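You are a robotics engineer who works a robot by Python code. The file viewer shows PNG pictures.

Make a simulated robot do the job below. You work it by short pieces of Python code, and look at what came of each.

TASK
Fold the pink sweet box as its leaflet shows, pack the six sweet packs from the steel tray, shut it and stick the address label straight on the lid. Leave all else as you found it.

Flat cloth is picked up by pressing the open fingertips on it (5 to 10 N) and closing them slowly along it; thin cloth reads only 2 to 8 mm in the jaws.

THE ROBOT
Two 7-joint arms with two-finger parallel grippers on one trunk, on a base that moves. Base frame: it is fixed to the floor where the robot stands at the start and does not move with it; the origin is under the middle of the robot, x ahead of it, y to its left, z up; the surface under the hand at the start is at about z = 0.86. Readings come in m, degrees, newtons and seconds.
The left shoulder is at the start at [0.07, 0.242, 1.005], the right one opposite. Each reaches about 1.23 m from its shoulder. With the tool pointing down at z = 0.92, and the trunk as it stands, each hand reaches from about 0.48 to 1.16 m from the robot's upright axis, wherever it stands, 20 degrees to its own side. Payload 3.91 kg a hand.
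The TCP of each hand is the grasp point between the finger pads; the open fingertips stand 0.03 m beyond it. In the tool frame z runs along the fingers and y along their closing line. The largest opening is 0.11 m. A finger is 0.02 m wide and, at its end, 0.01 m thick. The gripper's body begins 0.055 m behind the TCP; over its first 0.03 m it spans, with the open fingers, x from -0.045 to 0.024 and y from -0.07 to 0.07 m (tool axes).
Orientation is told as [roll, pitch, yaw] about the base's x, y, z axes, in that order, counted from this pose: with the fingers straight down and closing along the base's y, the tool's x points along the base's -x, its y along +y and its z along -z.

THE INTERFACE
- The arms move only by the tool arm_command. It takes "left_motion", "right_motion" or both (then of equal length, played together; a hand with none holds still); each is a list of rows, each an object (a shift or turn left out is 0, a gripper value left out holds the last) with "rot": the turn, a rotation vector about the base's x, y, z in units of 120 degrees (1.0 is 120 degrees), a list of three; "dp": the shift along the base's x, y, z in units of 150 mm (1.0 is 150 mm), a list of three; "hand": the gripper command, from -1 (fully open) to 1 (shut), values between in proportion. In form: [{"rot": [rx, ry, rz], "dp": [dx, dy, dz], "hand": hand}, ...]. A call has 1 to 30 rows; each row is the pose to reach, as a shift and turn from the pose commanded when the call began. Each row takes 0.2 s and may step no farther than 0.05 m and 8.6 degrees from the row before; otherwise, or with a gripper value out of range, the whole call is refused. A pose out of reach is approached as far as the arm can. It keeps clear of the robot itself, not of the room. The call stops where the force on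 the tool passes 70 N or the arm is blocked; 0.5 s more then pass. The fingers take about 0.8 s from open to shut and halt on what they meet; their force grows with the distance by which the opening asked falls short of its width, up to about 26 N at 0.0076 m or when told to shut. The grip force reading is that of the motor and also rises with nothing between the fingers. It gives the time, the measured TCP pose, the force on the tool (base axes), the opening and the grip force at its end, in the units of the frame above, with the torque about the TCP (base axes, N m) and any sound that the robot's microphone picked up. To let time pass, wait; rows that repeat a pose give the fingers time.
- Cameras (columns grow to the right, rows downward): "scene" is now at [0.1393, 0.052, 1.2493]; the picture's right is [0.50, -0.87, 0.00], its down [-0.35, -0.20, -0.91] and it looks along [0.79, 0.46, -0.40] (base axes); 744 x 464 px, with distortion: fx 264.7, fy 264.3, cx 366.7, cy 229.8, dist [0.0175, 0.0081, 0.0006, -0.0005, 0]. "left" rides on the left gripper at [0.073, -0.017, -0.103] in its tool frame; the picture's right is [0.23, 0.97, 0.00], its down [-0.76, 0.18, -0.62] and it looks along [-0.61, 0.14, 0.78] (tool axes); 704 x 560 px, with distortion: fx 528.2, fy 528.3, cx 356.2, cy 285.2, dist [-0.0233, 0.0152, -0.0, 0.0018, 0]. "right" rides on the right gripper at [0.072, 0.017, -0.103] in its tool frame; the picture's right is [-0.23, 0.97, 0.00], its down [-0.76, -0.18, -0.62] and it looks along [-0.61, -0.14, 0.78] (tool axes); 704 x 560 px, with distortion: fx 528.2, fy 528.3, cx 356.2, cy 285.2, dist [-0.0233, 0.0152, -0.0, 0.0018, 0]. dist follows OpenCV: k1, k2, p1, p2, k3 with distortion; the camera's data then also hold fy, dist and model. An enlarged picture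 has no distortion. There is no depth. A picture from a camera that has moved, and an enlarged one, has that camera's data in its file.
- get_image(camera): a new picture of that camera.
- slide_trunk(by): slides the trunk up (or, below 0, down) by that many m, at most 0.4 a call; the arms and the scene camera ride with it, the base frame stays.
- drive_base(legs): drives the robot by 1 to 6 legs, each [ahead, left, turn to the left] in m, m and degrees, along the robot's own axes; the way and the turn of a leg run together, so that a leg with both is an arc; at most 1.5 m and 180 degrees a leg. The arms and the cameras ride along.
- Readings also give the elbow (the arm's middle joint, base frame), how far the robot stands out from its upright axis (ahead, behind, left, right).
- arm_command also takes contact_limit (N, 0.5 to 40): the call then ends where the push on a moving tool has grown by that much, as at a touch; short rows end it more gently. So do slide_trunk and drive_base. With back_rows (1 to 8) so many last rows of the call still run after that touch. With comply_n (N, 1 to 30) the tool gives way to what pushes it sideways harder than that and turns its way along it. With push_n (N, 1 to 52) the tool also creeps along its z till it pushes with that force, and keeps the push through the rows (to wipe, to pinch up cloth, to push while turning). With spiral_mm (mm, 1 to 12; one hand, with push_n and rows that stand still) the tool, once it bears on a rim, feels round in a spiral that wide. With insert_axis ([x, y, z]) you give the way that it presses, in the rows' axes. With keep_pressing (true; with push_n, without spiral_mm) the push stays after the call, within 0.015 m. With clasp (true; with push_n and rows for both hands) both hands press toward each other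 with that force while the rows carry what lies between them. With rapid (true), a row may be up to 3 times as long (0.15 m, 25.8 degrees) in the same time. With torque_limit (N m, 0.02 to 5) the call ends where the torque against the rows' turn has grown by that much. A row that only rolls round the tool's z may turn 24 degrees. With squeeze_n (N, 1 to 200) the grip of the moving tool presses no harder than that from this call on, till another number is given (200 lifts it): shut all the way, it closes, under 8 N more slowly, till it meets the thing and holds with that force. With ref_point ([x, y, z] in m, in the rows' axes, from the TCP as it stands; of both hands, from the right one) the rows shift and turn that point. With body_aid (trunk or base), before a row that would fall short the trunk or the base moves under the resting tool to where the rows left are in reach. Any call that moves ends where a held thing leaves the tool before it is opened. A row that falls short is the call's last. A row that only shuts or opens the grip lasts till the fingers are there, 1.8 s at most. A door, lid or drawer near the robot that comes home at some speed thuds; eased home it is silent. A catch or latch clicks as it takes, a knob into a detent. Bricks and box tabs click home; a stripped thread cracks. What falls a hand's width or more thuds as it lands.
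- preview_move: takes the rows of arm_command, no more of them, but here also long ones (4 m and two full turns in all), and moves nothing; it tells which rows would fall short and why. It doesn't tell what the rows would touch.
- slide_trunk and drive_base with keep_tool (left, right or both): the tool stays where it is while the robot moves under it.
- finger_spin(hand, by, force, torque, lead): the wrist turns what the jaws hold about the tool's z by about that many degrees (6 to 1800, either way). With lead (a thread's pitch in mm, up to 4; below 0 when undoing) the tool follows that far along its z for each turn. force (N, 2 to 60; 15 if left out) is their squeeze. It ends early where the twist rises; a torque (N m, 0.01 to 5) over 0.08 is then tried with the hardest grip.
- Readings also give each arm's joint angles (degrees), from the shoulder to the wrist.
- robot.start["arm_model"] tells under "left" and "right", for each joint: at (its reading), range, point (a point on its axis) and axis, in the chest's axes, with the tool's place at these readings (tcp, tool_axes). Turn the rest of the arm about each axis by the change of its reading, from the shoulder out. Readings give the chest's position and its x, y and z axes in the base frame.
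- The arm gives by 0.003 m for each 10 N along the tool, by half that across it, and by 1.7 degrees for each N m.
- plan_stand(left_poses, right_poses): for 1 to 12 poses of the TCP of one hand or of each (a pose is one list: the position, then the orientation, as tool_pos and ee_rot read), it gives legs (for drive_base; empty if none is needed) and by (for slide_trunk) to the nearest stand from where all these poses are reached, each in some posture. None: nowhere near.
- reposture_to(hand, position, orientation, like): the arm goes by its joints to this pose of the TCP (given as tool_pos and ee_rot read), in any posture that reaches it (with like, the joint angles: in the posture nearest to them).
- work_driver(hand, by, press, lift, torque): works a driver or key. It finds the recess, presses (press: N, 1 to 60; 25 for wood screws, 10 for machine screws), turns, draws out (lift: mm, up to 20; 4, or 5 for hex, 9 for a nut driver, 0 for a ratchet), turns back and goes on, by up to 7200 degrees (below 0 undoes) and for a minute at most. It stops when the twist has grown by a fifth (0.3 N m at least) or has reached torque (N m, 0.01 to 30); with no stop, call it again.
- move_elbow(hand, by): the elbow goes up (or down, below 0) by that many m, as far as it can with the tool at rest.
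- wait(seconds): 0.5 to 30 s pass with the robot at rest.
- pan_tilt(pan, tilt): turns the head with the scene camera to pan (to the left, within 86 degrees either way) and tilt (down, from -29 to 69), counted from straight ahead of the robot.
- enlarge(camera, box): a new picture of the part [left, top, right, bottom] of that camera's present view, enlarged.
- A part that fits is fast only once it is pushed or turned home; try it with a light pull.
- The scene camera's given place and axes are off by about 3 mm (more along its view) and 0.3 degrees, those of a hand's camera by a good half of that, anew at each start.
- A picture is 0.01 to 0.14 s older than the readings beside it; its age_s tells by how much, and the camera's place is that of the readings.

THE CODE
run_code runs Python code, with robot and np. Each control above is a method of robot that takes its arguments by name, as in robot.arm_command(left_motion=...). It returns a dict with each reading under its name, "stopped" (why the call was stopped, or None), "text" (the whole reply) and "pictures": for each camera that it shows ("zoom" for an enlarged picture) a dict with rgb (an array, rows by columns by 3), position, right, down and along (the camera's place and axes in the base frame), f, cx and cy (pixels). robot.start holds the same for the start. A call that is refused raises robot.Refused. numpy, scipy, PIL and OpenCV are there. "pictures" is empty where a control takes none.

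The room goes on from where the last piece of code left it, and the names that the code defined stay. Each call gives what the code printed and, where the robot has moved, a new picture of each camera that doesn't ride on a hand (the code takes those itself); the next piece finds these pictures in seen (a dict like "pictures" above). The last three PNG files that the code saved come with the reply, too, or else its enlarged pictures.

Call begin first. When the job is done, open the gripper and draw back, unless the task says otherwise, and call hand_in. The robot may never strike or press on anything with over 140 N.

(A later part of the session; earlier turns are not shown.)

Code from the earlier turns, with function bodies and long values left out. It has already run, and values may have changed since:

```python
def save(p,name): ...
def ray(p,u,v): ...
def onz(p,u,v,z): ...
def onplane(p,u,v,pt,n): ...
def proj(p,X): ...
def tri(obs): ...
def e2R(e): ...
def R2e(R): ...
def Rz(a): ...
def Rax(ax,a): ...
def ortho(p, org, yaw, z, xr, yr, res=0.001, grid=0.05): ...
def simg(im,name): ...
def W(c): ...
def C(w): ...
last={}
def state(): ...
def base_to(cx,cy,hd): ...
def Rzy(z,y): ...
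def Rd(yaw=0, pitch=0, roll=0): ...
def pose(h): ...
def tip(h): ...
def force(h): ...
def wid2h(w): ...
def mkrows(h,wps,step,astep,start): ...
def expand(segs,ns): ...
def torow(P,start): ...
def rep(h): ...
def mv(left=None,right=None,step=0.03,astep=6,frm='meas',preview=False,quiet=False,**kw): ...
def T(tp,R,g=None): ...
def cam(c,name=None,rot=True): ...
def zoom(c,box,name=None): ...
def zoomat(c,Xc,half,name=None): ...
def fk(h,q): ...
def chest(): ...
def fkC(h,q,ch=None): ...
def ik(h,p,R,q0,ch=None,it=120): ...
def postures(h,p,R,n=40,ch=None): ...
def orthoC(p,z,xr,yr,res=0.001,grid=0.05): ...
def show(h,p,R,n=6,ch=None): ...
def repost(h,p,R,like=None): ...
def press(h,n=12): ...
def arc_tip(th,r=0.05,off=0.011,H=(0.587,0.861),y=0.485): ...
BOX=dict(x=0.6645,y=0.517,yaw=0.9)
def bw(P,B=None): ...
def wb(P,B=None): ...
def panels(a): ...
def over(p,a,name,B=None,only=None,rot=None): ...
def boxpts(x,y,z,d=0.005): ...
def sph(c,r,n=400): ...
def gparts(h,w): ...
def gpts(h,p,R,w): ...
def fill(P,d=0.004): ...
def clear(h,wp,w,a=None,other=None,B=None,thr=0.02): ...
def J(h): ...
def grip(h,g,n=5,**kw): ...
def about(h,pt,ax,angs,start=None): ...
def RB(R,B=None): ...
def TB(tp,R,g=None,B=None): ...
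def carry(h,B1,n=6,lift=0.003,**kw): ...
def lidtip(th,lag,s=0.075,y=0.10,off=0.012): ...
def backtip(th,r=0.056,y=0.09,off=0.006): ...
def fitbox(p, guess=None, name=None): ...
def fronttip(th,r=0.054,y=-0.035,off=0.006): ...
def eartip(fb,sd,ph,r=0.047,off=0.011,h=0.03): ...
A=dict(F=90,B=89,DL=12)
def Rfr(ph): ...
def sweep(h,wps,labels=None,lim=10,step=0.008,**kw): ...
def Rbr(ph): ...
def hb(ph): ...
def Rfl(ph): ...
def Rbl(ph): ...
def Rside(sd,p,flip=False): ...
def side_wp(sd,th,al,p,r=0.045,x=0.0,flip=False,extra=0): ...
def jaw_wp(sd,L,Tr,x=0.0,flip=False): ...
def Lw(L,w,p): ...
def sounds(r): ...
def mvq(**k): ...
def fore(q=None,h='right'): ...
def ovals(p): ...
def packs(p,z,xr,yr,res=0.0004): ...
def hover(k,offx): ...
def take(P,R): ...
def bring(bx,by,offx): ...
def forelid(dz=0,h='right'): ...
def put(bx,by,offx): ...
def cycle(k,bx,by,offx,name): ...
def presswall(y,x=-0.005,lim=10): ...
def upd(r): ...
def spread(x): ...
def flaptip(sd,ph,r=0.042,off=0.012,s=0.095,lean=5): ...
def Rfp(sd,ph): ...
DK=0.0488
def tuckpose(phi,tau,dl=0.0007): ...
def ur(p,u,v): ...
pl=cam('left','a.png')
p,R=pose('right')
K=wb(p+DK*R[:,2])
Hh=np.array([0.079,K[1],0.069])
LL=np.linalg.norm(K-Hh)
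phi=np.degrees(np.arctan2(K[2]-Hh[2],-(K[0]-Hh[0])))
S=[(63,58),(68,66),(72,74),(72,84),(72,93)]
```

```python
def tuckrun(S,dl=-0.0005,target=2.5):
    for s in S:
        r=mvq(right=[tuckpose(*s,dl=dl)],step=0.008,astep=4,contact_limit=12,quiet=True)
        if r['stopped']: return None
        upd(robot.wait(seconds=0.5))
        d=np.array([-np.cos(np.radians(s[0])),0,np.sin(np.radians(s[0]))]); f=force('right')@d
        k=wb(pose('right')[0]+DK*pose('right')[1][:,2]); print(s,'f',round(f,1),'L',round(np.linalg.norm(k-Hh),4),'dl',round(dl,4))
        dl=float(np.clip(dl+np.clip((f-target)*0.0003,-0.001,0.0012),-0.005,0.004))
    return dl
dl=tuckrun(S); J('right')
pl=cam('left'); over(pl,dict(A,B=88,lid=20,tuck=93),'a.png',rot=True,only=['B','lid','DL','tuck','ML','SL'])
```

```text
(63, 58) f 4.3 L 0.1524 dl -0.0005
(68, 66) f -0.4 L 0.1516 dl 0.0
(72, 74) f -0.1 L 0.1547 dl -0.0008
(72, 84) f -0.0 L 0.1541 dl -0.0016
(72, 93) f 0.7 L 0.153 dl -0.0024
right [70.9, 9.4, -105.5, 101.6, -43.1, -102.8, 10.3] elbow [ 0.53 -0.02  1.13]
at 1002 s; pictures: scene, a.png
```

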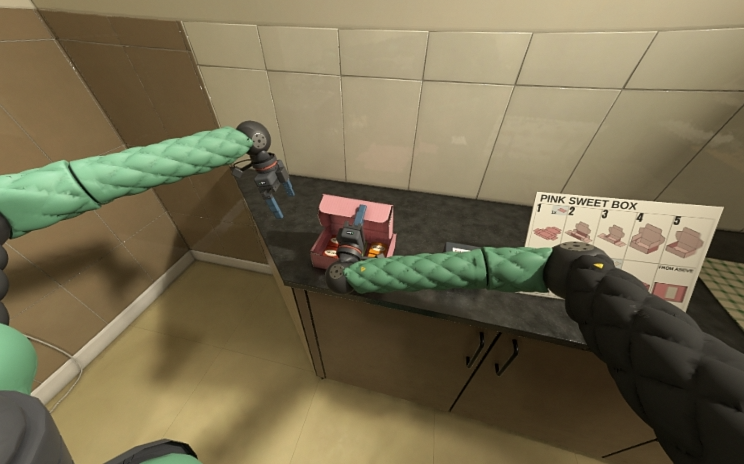

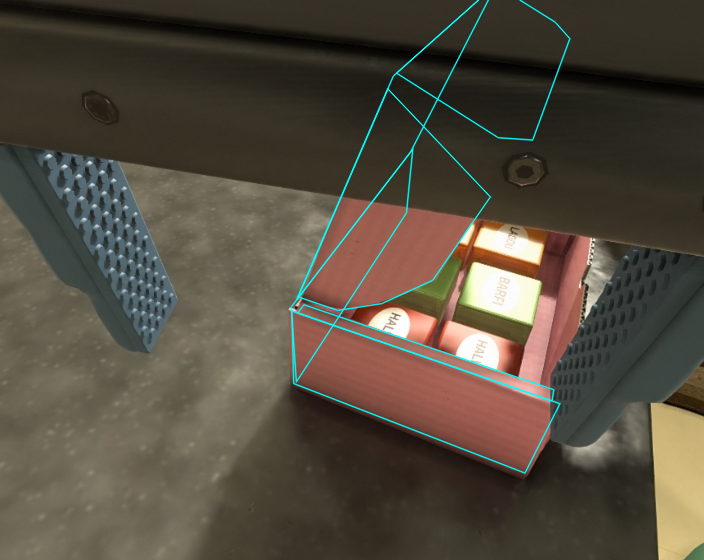

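```python
dl=tuckrun([(70,80),(64,68),(56,60)],dl=-0.0018,target=0.3)
zoomat('scene',bw([0.02,0.0,0.09]),60,'a.png')
if dl is not None:
    dl=tuckrun([(49,55),(42,50)],dl=dl,target=0.0); J('right')
zoomat('scene',bw([0.02,0.0,0.09]),60,'b.png')
pl=cam('left'); over(pl,dict(A,B=88,lid=50,tuck=50),'c.png',rot=True,only=['B','lid','DL','tuck','ML','SL'])
```

```text
(70, 80) f 0.4 L 0.1543 dl -0.0018
(64, 68) f -0.1 L 0.1532 dl -0.0018
(56, 60) f 0.8 L 0.1534 dl -0.0019
(49, 55) f 3.9 L 0.1546 dl -0.0017
(42, 50) f 5.1 L 0.1544 dl -0.0006
right [62.9, 10.4, -100.2, 109.7, -39.0, -104.5, 2.6] elbow [ 0.5  -0.03  1.06]
at 1011 s; pictures: scene, a.png, b.png, c.png
```

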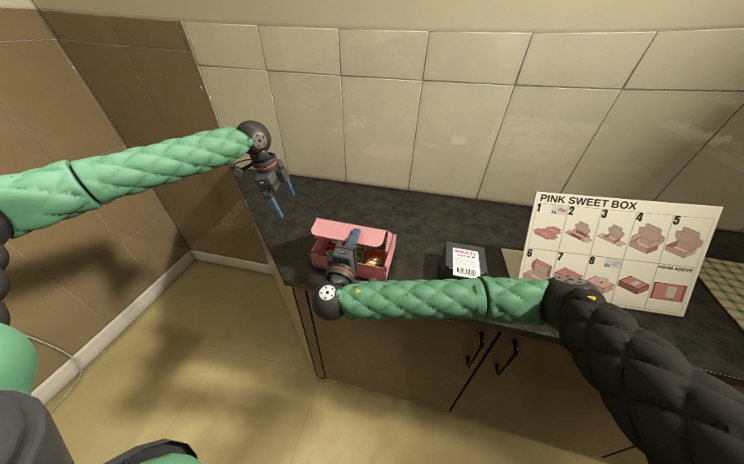

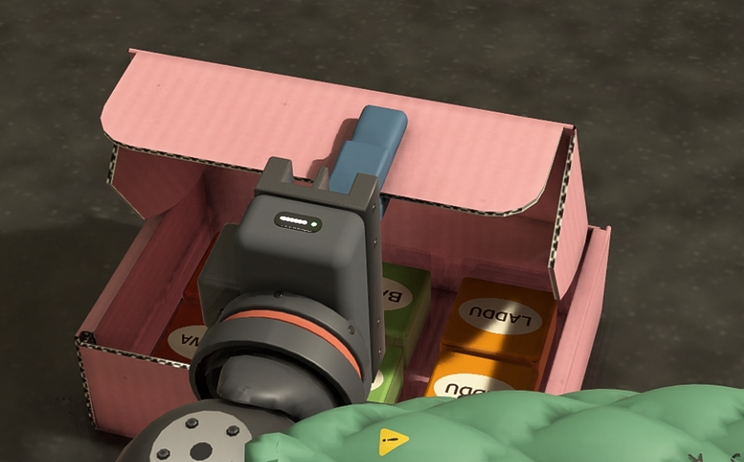

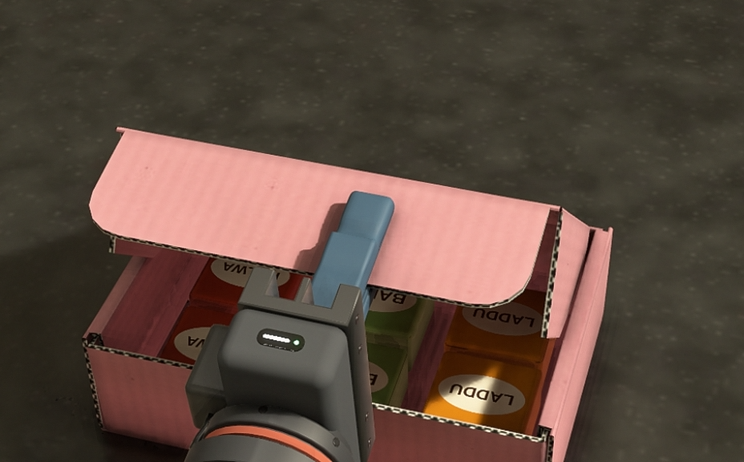

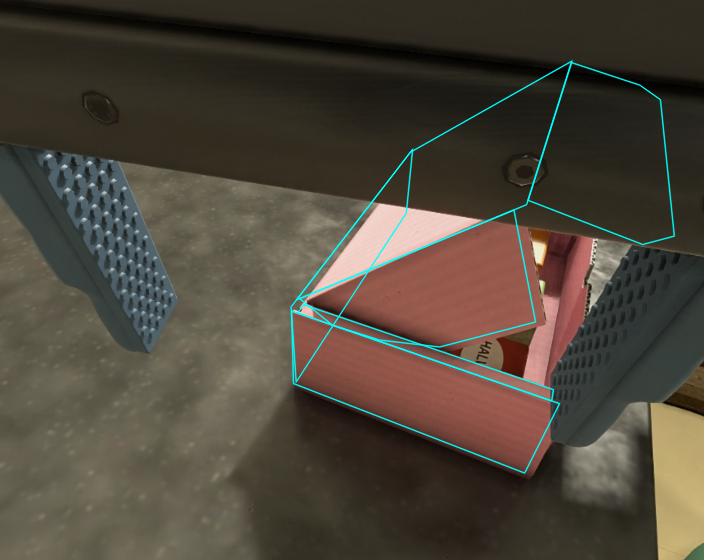

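```python
upd(robot.wait(seconds=1.0)); rep('right'); print(C(last['right_ft_torque']))
zoomat('scene',bw([0.03,-0.11,0.08]),25,'a.png')
zoomat('left',bw([0.03,0.11,0.07]),120,'b.png')
cam('right','c.png');
```

```text
r tcp [0.6134 0.4627 1.0252] tip [0.643  0.4622 1.0299] z [ 0.99 -0.02  0.16] y [ 0.16  0.01 -0.99] F [-2.6  1.6  4.6] w 0.0023 gf 24.7
[-0.2122 -0.2889  0.21  ]
at 1012 s; pictures: scene, a.png, b.png, c.png
```

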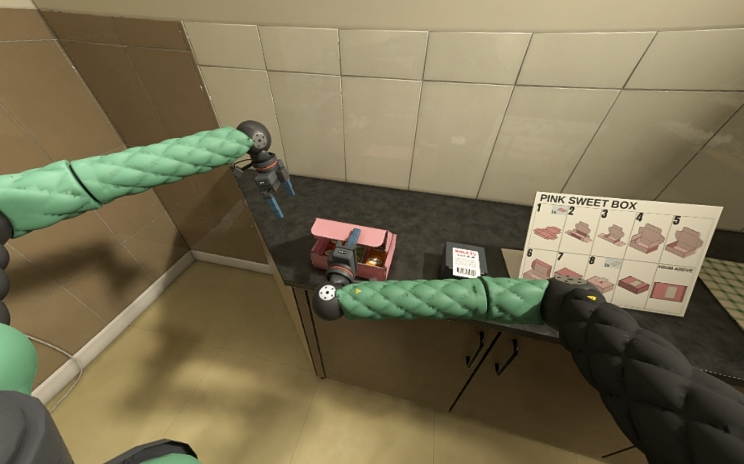

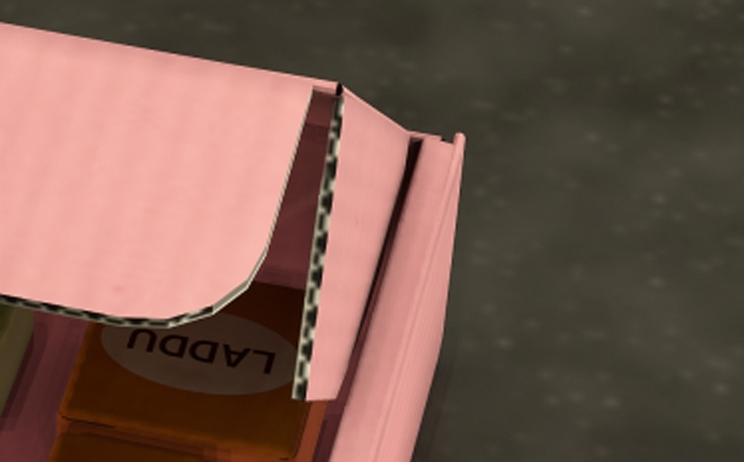

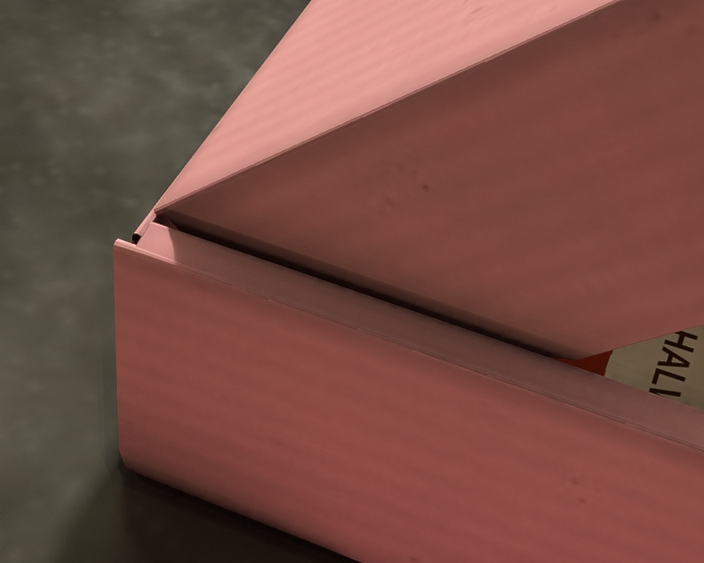

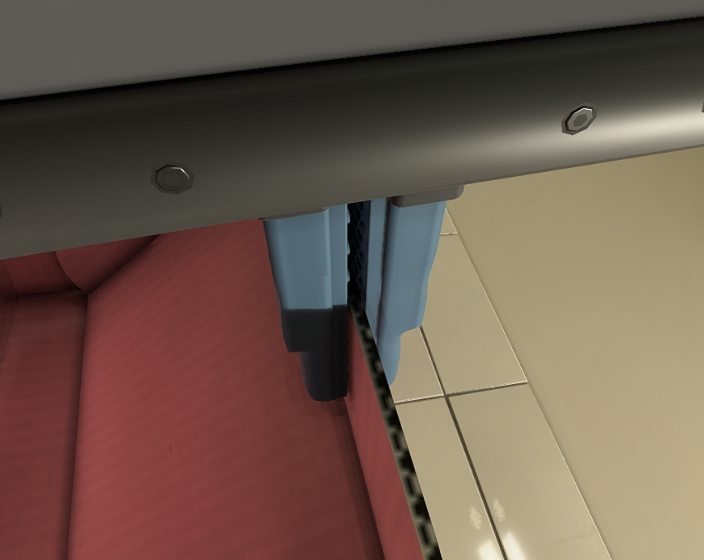

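```python
HL=np.array([0.079,0.0695])
def straddle(phi,gap=0.0,s=0.075,y=0.02,psi=30,bx=0.083,bh=0.055,back=0.0):
    f=np.radians(phi); F=HL+s*np.array([-np.cos(f),np.sin(f)])+(0.0015+gap)*np.array([np.sin(f),np.cos(f)])
    Bp=np.array([bx,bh]); d=Bp-F; w=np.linalg.norm(d); yt=np.array([d[0],0,d[1]])/w
    t=np.array([yt[2],0,-yt[0]]); ps=np.radians(psi)
    z=np.cos(ps)*t+np.sin(ps)*np.array([0,-1,0]); m=(F+Bp)/2
    c=np.array([m[0],y,m[1]])-(0.01*np.sin(ps)+back)*t
    return TB(c,Rzy(z,yt),wid2h(w))
for phi in(42,30,22,14):
    w=straddle(phi); q,ok=ik('left',w[0],w[1],last['left_joint angles']); print(phi,round((1-w[2])*0.055,3),w[1][:,2].round(2),q.round(),ok,clear('left',w,(1-w[2])*0.055,dict(A,B=88,lid=92-phi,tuck=50),True))
pre=[straddle(42,bx=0.095,back=0.07,y=0.10),straddle(42,bx=0.092,back=0.03),straddle(42,gap=0.004,bx=0.087)]
mv(left=pre+[straddle(a) for a in(42,30,22,14)],preview=True);
```

```text
42 0.088 [-0.65 -0.49 -0.58] [  68.   37.  -76.   67.  124. -106.  -44.] True {'fing-B': 4, 'fing-lid': 2}
30 0.087 [-0.54 -0.49 -0.68] [ 68.  41. -75.  74. 119. -98. -47.] True {'fing-B': 4, 'fing-lid': 2}
22 0.085 [-0.45 -0.5  -0.74] [ 67.  43. -75.  78. 115. -93. -49.] True {'fing-B': 4, 'fing-lid': 2}
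14 0.084 [-0.36 -0.5  -0.79] [ 66.  45. -74.  83. 112. -87. -51.] True {'fing-B': 4, 'fing-lid': 2}
every row is in reach
at 1012 s; pictures: scene
```

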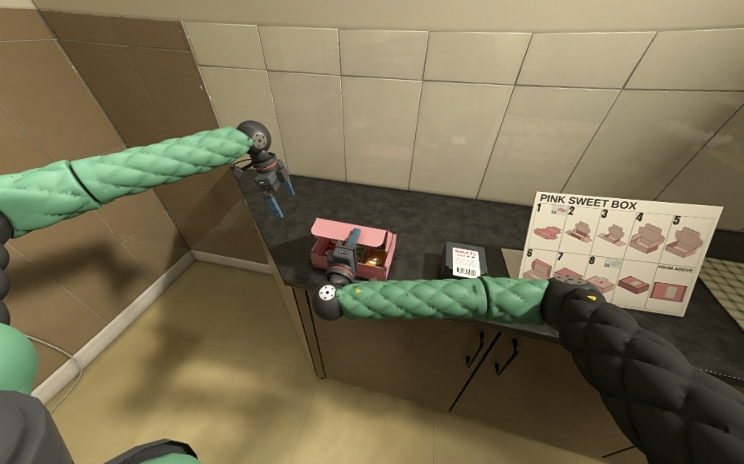

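```python
r=mvq(left=[TB([0.10,0.22,0.18],Rd(-100,30)),pre[0],pre[1]],step=0.02); J('left')
r=mvq(left=[pre[2],straddle(42,gap=0.001,bx=0.084)],step=0.005,contact_limit=4)
pl=cam('left'); over(pl,dict(A,B=88,lid=50,tuck=50),'a.png',rot=True,only=['B','lid'])
grip('right',wid2h(0.024),4)
p,R=pose('right'); mvq(right=[(p-0.065*R[:,2],R)],step=0.012)
zoomat('scene',bw([0.02,0.0,0.09]),60,'b.png')
pr=cam('right'); over(pr,dict(A,B=88,lid=50,tuck=50),'c.png',rot=True,only=['B','lid','tuck','F','DL'])
```

```text
l tcp [0.7997 0.521  0.9921] tip [0.7815 0.5063 0.9733] z [-0.61 -0.49 -0.63] y [ 0.72 -0.01 -0.69] F [ 0.6 -0.  -0.8] w 0.0941 gf 0.0
left [69.3, 36.9, -73.8, 66.9, 121.3, -105.3, -45.4] elbow [0.45 0.81 1.16]
l tcp [0.7754 0.5249 0.9689] tip [0.7557 0.5101 0.9518] z [-0.66 -0.49 -0.57] y [ 0.66 -0.   -0.75] F [-0.3 -0.2  0.5] w 0.0891 gf 0.0
r tcp [0.6133 0.4627 1.0262] tip [0.643  0.4621 1.0306] z [ 0.99 -0.02  0.15] y [ 0.15  0.02 -0.99] F [ 0.4 -0.5  0.3] w 0.0241 gf 0.0
r tcp [0.5503 0.4644 1.0144] tip [0.5799 0.4637 1.0188] z [ 0.99 -0.02  0.15] y [ 0.15  0.02 -0.99] F [0.7 0.  0.5] w 0.0241 gf 0.1
at 1022 s; pictures: scene, a.png, b.png, c.png
```

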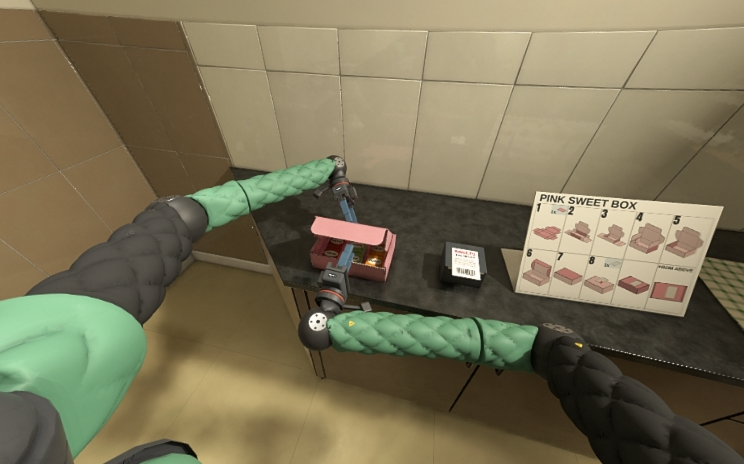

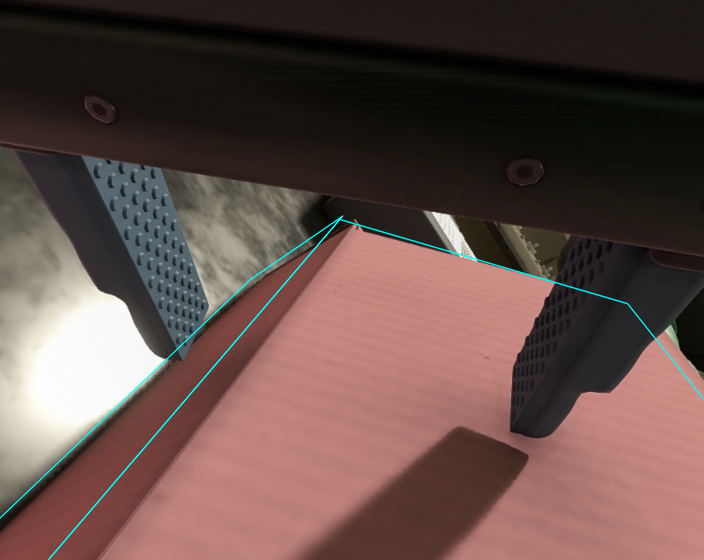

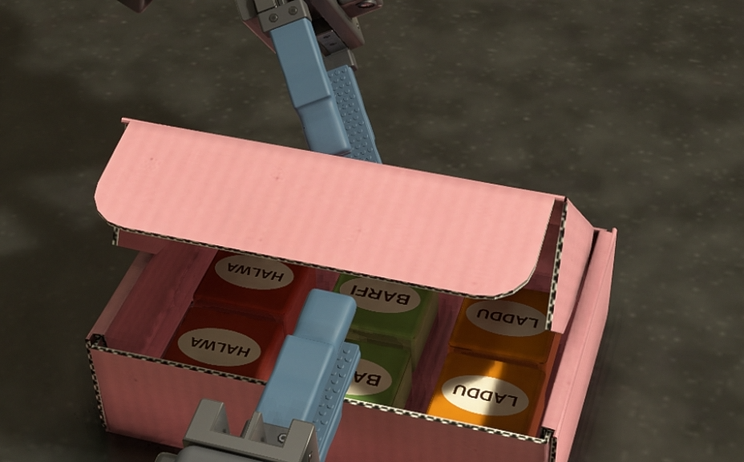

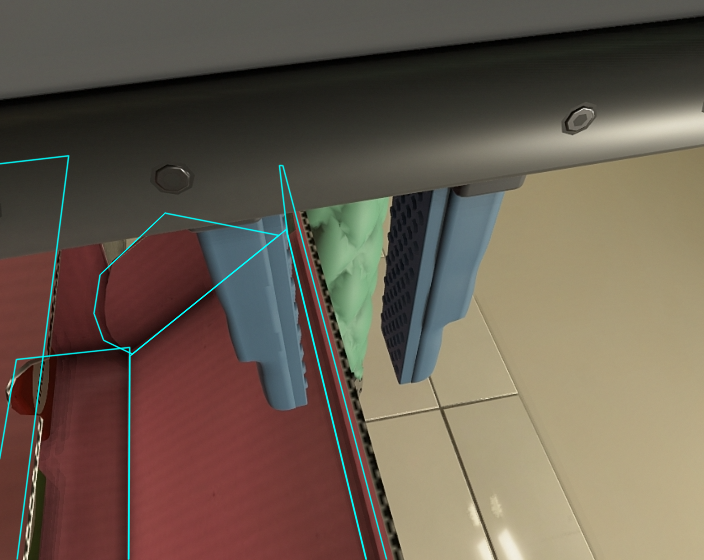

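```python
def pushwp(phi,tau,r=0.039,extra=0,y=0.0):
    f=np.radians(phi); a=np.radians(tau-phi); K=np.array([0.080,0.0695])+0.151*np.array([-np.cos(f),np.sin(f)])
    pt=float(np.clip(tau-phi,35,62)); n=np.array([-np.sin(a),np.cos(a)])
    off=0.0015+0.009*abs(np.sin(np.radians(tau-phi-pt)))+extra
    P=K+r*np.array([-np.cos(a),-np.sin(a)])+off*n
    return TB([P[0],y,P[1]],Rd(0,pt,90),1)
mvq(right=[TB([-0.16,0,0.19],Rd(0,60,90),1),pushwp(31,50,extra=0.05)],step=0.02); J('right')
ok=sweep('left',[straddle(a) for a in(38,34,30)],lim=8,step=0.005)
print(clear('right',pushwp(31,50),0,None,True,thr=0.04),clear('right',pushwp(21,100),0,dict(A,F=85,B=88,lid=71,tuck=100),True))
pr=cam('right'); over(pr,dict(A,B=88,lid=61,tuck=50),'a.png',rot=True,only=['lid','tuck','F'])
S=[(31,50),(31,62),(31,74),(31,85),(31,94),(30,101)]
if ok: ok=sweep('right',[pushwp(*s) for s in S],S,lim=10,step=0.005)
pr=cam('right'); over(pr,dict(A,F=85,B=88,lid=62,tuck=101),'b.png',rot=True,only=['lid','tuck','F'])
zoomat('scene',bw([-0.03,0.0,0.09]),60,'c.png'); rep('left')
```

```text
>> ["right hand out of reach, approached as far as the arm can: row 11 (row 11: the arm would meet the robot's body; short by 0.005 m and 2.0 degrees)"]
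SHORT ['right'] [array([-0.018, -0.001,  0.001])]
r tcp [0.5587 0.4889 1.0723] tip [0.5785 0.4886 1.0498] z [ 0.66 -0.01 -0.75] y [-0.75  0.   -0.66] F [0.6 0.6 1.1] w 0.0001 gf 18.5
right [28.8, -10.8, -52.0, 116.5, -19.5, -115.8, -47.4] elbow [0.29 0.16 0.86]
0 [0.0564 0.0199 0.0889] F [0.5 1.4 2.4] w 0.0877
1 [0.0545 0.0204 0.0899] F [1.5 1.7 1.1] w 0.0877
2 [0.0502 0.0198 0.0859] F [0.4 0.2 2.6] w 0.0871
{} {'fing-F': 10, 'fing-tuck': 1}
(31, 50) [-0.0903 -0.0003  0.1358] F [ 0.  -0.3 -0.3] w 0.0001
(31, 62) [-0.0841 -0.0002  0.1292] F [-1.9  1.6  1.4] w 0.0001
(31, 74) [-0.0789 -0.0003  0.1229] F [-4.5  0.6  2.7] w 0.0001
(31, 85) [-0.0727 -0.0009  0.1166] F [-3.9 -1.7  2.9] w 0.0001
(31, 94) [-0.0682  0.0008  0.1148] F [-5.1  0.2  0.9] w 0.0001
(30, 101) [-0.0666  0.0006  0.1075] F [-4.3 -2.4  2.9] w 0.0001
l tcp [0.7645 0.523  0.9659] tip [0.7484 0.5082 0.9453] z [-0.54 -0.49 -0.69] y [ 0.79 -0.01 -0.61] F [ 1.3  0.1 -0.5] w 0.0874 gf 0.4
at 1035 s; pictures: scene, a.png, b.png, c.png
```

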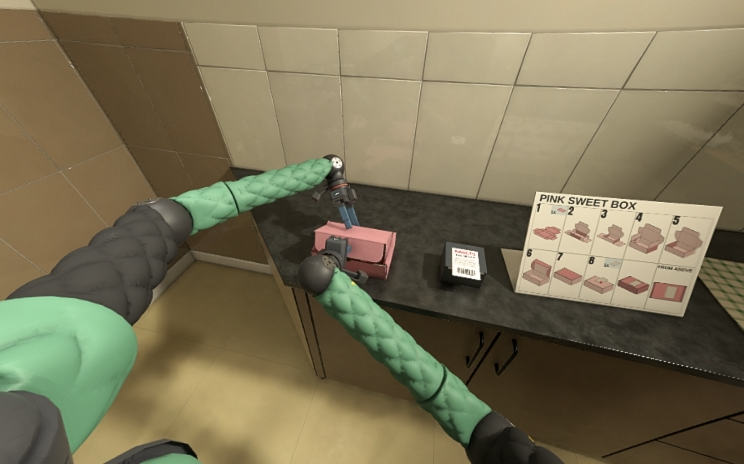

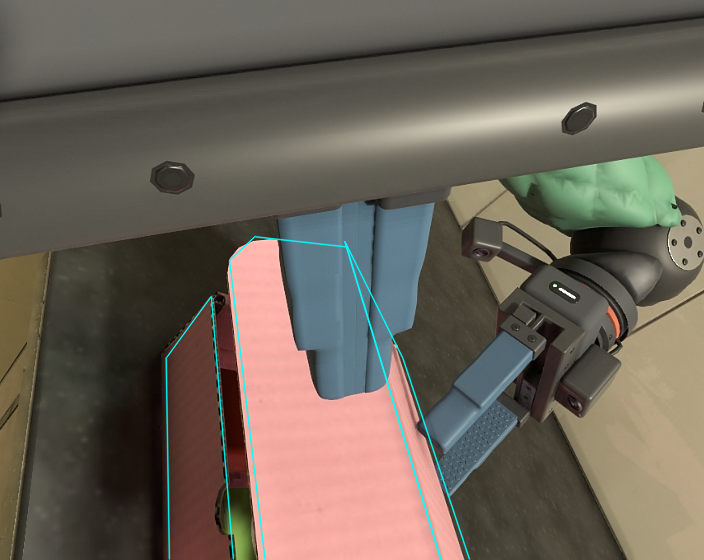

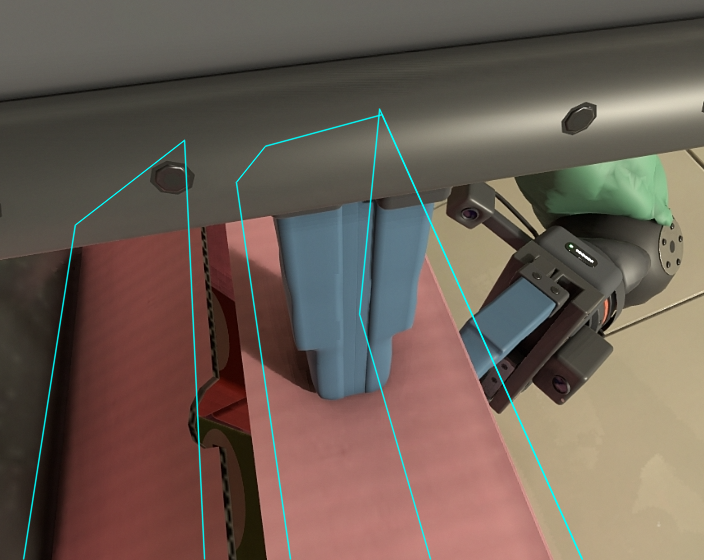

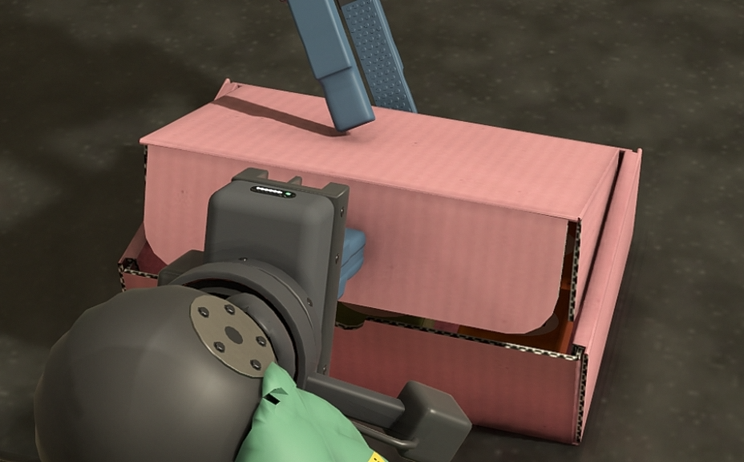

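```python
def ray2(p,u,v):
    o,r=ray(p,*ur(p,u,v)); o=wb(C(o)); r=Rz(-BOX['yaw'])@C(r); d=r[[0,2]]; return o[[0,2]],d/np.linalg.norm(d)
def circ(o,d,c,R,far=False):
    b=(o-c)@d; q=b*b-((o-c)@(o-c)-R*R); return o+d*(-b+(1 if far else -1)*np.sqrt(max(q,0)))
def gapcalc(p,wall,tipuv,Kuv):
    o,d=ray2(p,*wall); Wp=o+d*(0.069-o[1])/d[1]
    Hg=np.array([Wp[0]+0.164,0.070]); o,d=ray2(p,*Kuv); K=circ(o,d,Hg,0.1525)
    o,d=ray2(p,*tipuv); c1,c2=circ(o,d,K,0.0655),circ(o,d,K,0.0655,True)
    print('wall',Wp,'K',K,'phi',np.degrees(np.arctan2(K[1]-Hg[1],Hg[0]-K[0])).round(1),'tip',c1,c2,'R',np.linalg.norm(c1-Hg).round(4),np.linalg.norm(c2-Hg).round(4))
gapcalc(pr,(208,290),(234,290),(441,290)); gapcalc(pr,(228,540),(264,540),(547,540))
zoomat('scene',bw([-0.075,-0.09,0.075]),25,'a.png');
```

```text
wall [-0.0752  0.069 ] K [-0.0476  0.1383] phi 26.6 tip [-0.0921  0.0903] [-0.0738  0.0783] R 0.182 0.1627
wall [-0.0754  0.069 ] K [-0.0476  0.1387] phi 26.8 tip [-0.0908  0.0895] [-0.0753  0.0793] R 0.1805 0.1641
at 1035 s; pictures: a.png
```

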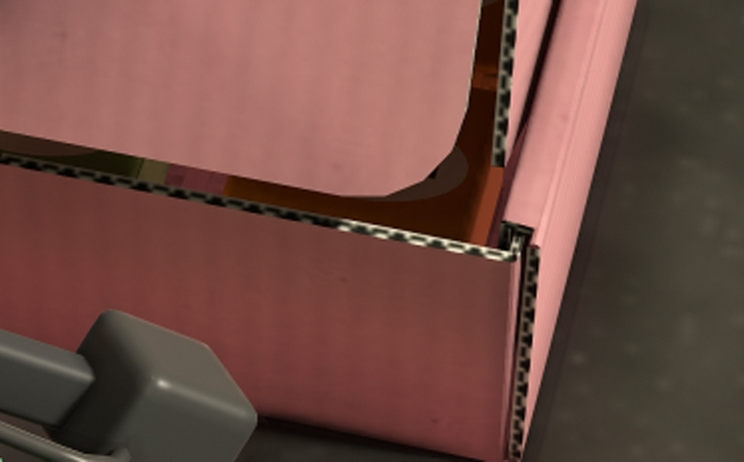

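```python
BOX.update(x=0.705); HL=np.array([0.081,0.0695])
S=[(27.5,96),(27,101)]
ok=sweep('right',[pushwp(*s) for s in S],S,lim=10,step=0.003); rep('left')
pr=cam('right'); over(pr,dict(A,F=85,B=87,lid=66,tuck=101),'b.png',rot=True,only=['lid','tuck','F'])
zoomat('scene',bw([-0.075,-0.07,0.075]),32,'a.png');
```

```text
(27.5, 96) [-0.0727  0.001   0.1044] F [-6.8  0.2  3.3] w 0.0001
(27, 101) [-0.0664 -0.0007  0.1016] F [-7.3 -0.2  2.9] w 0.0001
l tcp [0.7653 0.5225 0.9658] tip [0.7492 0.5077 0.9452] z [-0.54 -0.49 -0.69] y [ 0.79 -0.01 -0.61] F [3.  0.3 0.3] w 0.0875 gf 1.0
at 1037 s; pictures: scene, b.png, a.png
```

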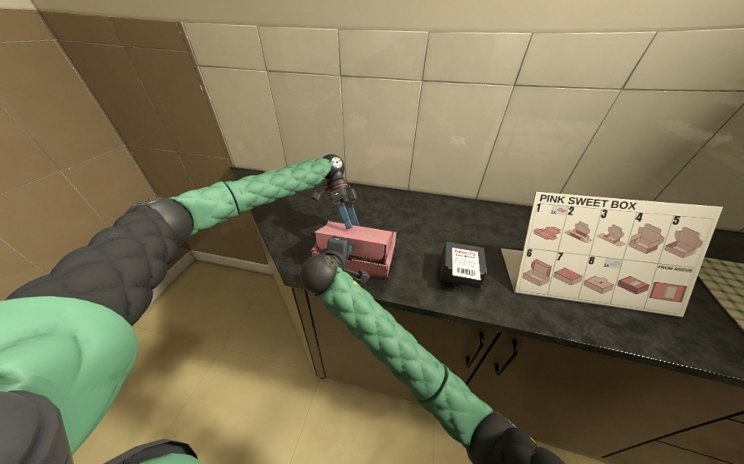

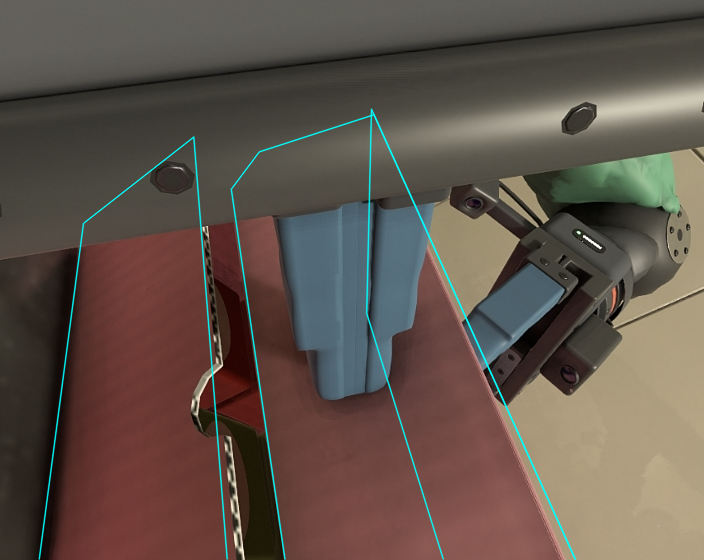

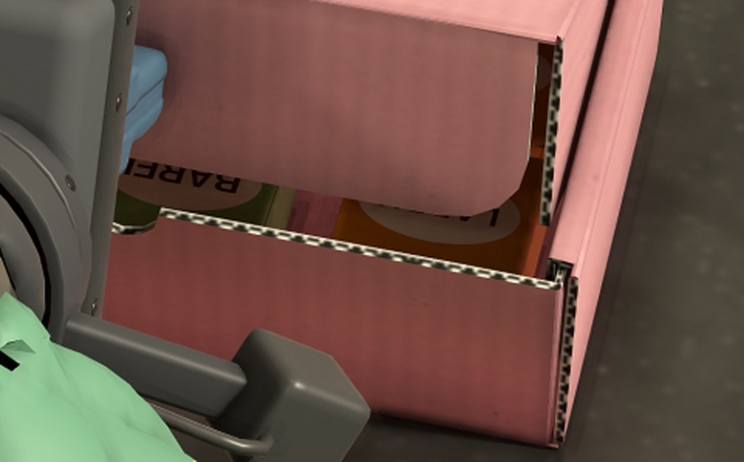

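```python
for ph,ta in((25,100),(22.5,99.5),(20,99),(18,98)):
    r=mvq(left=[straddle(ph,bx=0.076,bh=0.056)],right=[pushwp(ph,ta,r=0.038)],step=0.004,contact_limit=10,quiet=True)
    print(ph,wb(tip('right')).round(4),force('right').round(1),force('left').round(1))
    if r['stopped']: break
pr=cam('right'); over(pr,dict(A,F=85,B=87,lid=75,tuck=98),'b.png',rot=True,only=['lid','tuck','F'])
zoomat('scene',bw([-0.03,0.0,0.07]),55,'a.png');
```

```text
25 [-0.0694 -0.0004  0.0973] [-4.5 -1.4  1.7] [0.8 0.2 0. ]
22.5 [-0.0716 -0.      0.0909] [-3.9 -2.2  0.9] [1.4 0.5 0.6]
20 [-0.0742  0.0004  0.0843] [-3.2  1.2  1.7] [ 2.6  0.3 -0.1]
18 [-0.0734 -0.0003  0.0793] [-4.7 -0.9  1.4] [ 3.5  0.1 -1.1]
at 1040 s; pictures: scene, b.png, a.png
```

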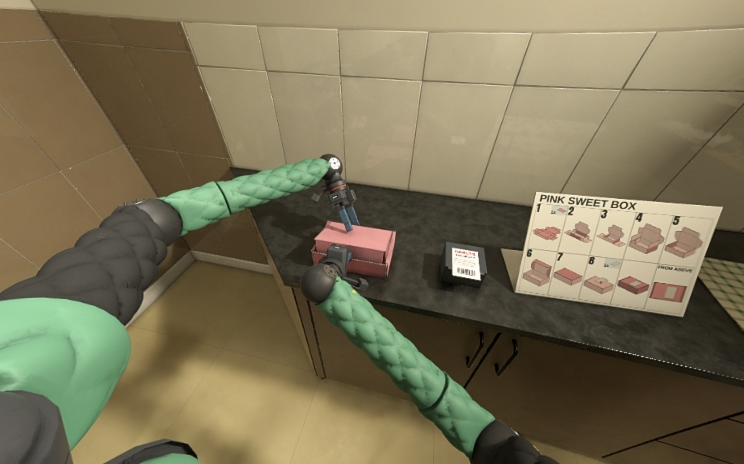

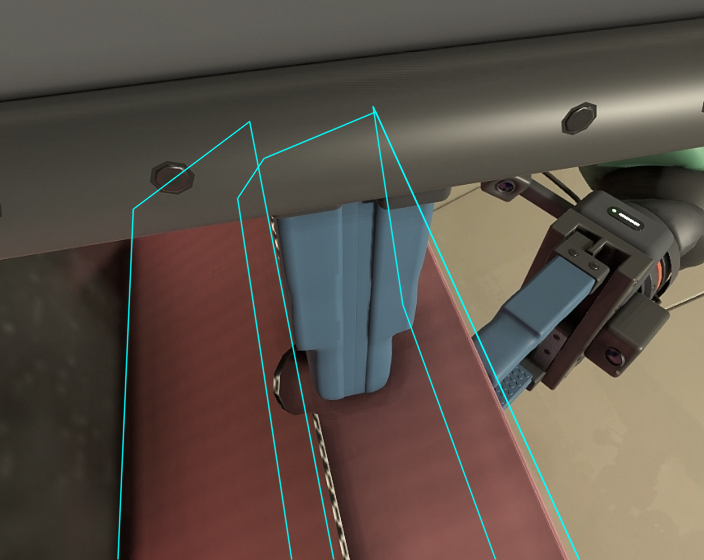

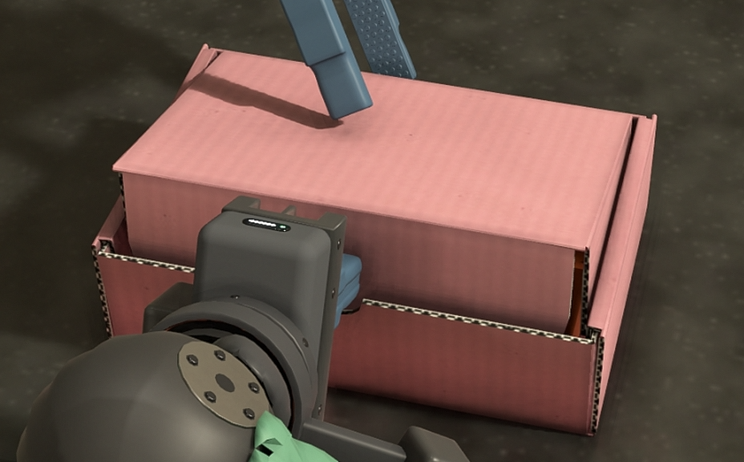

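```python
p,R=pose('right'); mvq(right=[(p-0.02*R[:,2],R),(p-0.07*R[:,2]+[0,0,0.02],R)],step=0.008)
zoomat('scene',bw([-0.03,0.0,0.07]),55,'a.png')
S=(15,12,9,6,3)
ok=sweep('left',[straddle(a,bx=0.078,bh=0.056,s=0.085) for a in S],S,lim=12,step=0.003)
zoomat('scene',bw([-0.03,0.0,0.07]),55,'b.png')
pr=cam('right'); over(pr,dict(A,F=85,B=87,lid=90,tuck=90),'c.png',rot=True,only=['lid','F'])
```

```text
r tcp [0.5428 0.4902 1.0072] tip [0.5693 0.49   0.9932] z [ 0.88 -0.01 -0.47] y [-0.47  0.01 -0.88] F [ 0.1 -0.3  0.1] w 0.0001 gf 19.5
15 [0.0409 0.0205 0.0795] F [0.3 0.9 1.4] w 0.0875
12 [0.039  0.0186 0.0775] F [-1.   0.2  3.4] w 0.0868
9 [0.0391 0.0209 0.0752] F [ 1.4 -0.6  1.1] w 0.0865
6 [0.0379 0.0182 0.0712] F [-0.4 -0.1 -0.1] w 0.0847
3 [0.0389 0.0207 0.0715] F [-1.6 -0.7  2.2] w 0.0848
at 1047 s; pictures: scene, a.png, b.png, c.png
```

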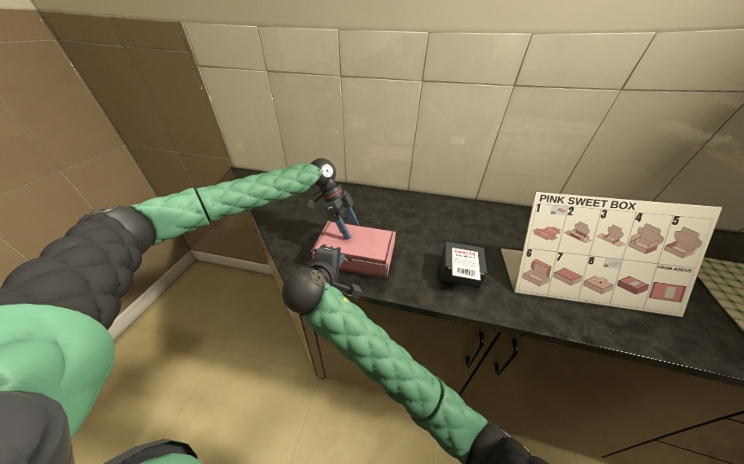

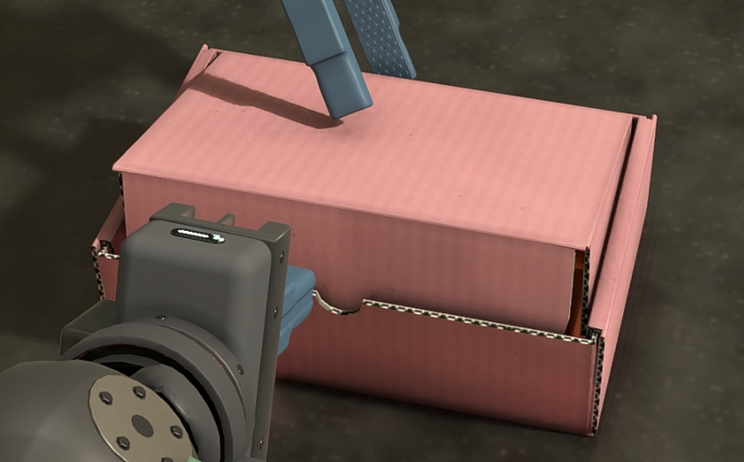

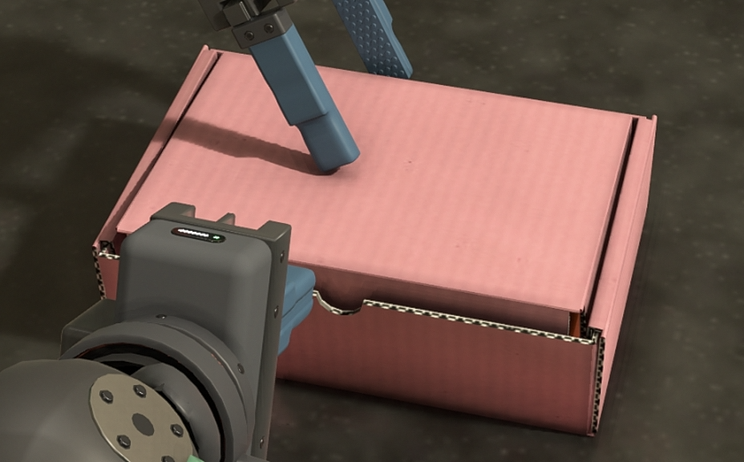

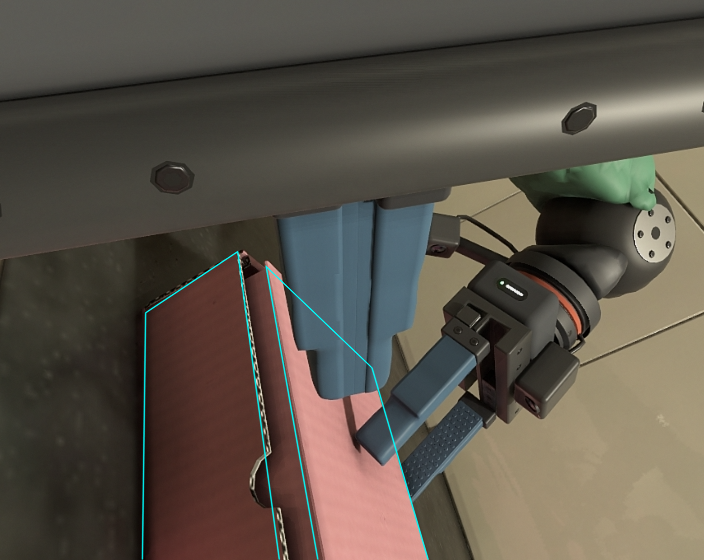

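```python
S=(1,-1,-2.5)
ok=sweep('left',[straddle(a,bx=0.079,bh=0.056,s=0.085) for a in S],S,lim=8,step=0.002)
mvq(right=[TB([-0.16,-0.15,0.17],Rd(15,50,60))]); J('right')
upd(robot.move_elbow(hand='right',by=0.4)); J('right')
zoomat('scene',bw([-0.03,0.0,0.07]),55,'a.png')
p,R=pose('left'); mvq(left=[(p+[0.003,0,0.012],R),(p+[0.01,0.02,0.08],R)],step=0.006)
upd(robot.wait(seconds=2))
zoomat('scene',bw([-0.03,0.0,0.07]),55,'b.png');
```

```text
1 [0.0377 0.0211 0.0687] F [0.7 0.5 1.8] w 0.0846
-1 [0.0382 0.0208 0.0675] F [-0.3  0.4  1.7] w 0.0847
-2.5 [0.0383 0.0205 0.0678] F [-1.1  0.6  2. ] w 0.0847
r tcp [0.5233 0.3334 1.0501] tip [0.5456 0.3391 1.0308] z [ 0.74  0.19 -0.64] y [-0.66  0.35 -0.66] F [0.2 0.1 0.2] w 0.0001 gf 19.1
right [15.8, 3.8, -42.4, 136.2, -11.1, -100.8, -34.4] elbow [0.2  0.02 0.8 ]
right [77.7, 27.7, -97.9, 136.3, 22.3, -93.5, 34.5] elbow [ 0.5  -0.19  1.2 ]
l tcp [0.758  0.5426 1.0345] tip [0.7544 0.5277 1.0087] z [-0.12 -0.5  -0.86] y [ 0.99 -0.01 -0.13] F [ 0.8 -0.7  0.1] w 0.0843 gf 0.1
at 1060 s; pictures: scene, a.png, b.png
```

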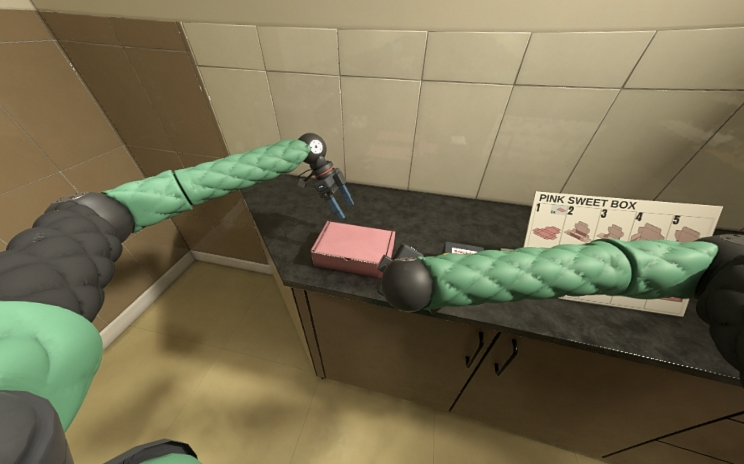

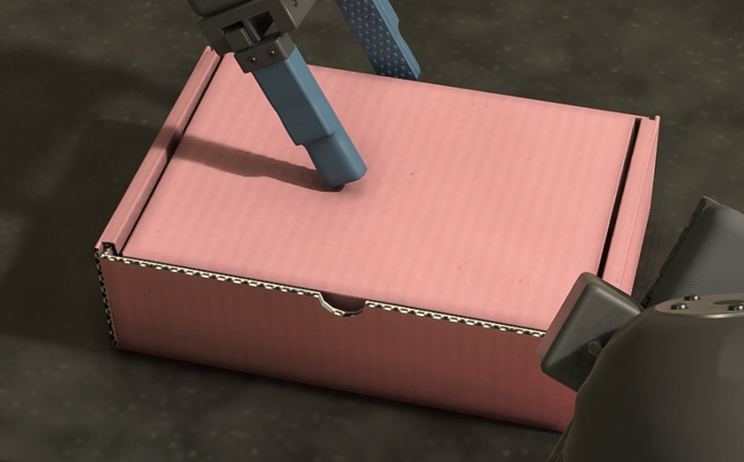

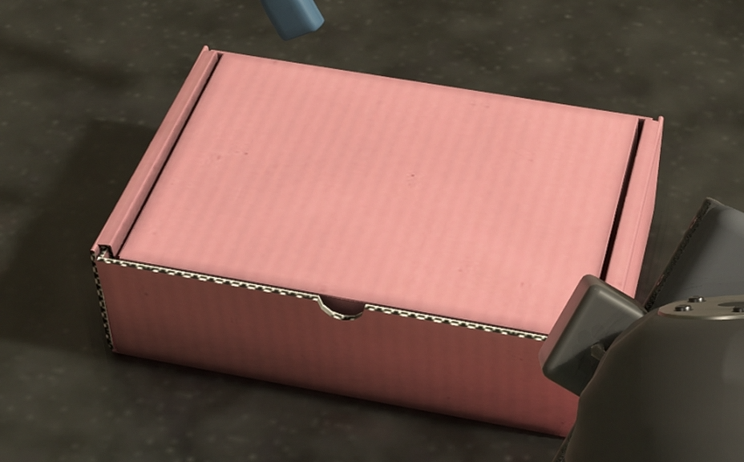

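```python
mvq(left=[([0.62,0.72,1.15],Rd(-70,10),-1)])
mvq(right=[([0.56,0.20,1.10],Rd(10,15),-1),([0.64,0.15,1.08],Rd(0,-5))]); J('right')
pd1=cam('right','a.png')
ps=cam('scene'); pzl=zoom('scene',[636,262,700,312],'b.png')
zoomat('scene',[0.72,0.155,0.94],40,'c.png');
```

```text
l tcp [0.6214 0.7215 1.1484] tip [0.6233 0.7165 1.1189] z [ 0.06 -0.17 -0.98] y [0.94 0.34 0.  ] F [-1.3 -0.5 -0.3] w 0.1096 gf 0.1
r tcp [0.6389 0.149  1.0803] tip [0.6362 0.1491 1.0504] z [-0.09  0.   -1.  ] y [0.01 1.   0.  ] F [0.1 0.3 0.1] w 0.1097 gf 0.0
right [72.0, 41.4, -71.8, 113.3, 84.3, -102.0, 70.0] elbow [ 0.44 -0.3   1.19]
at 1066 s; pictures: scene, a.png, b.png, c.png
```

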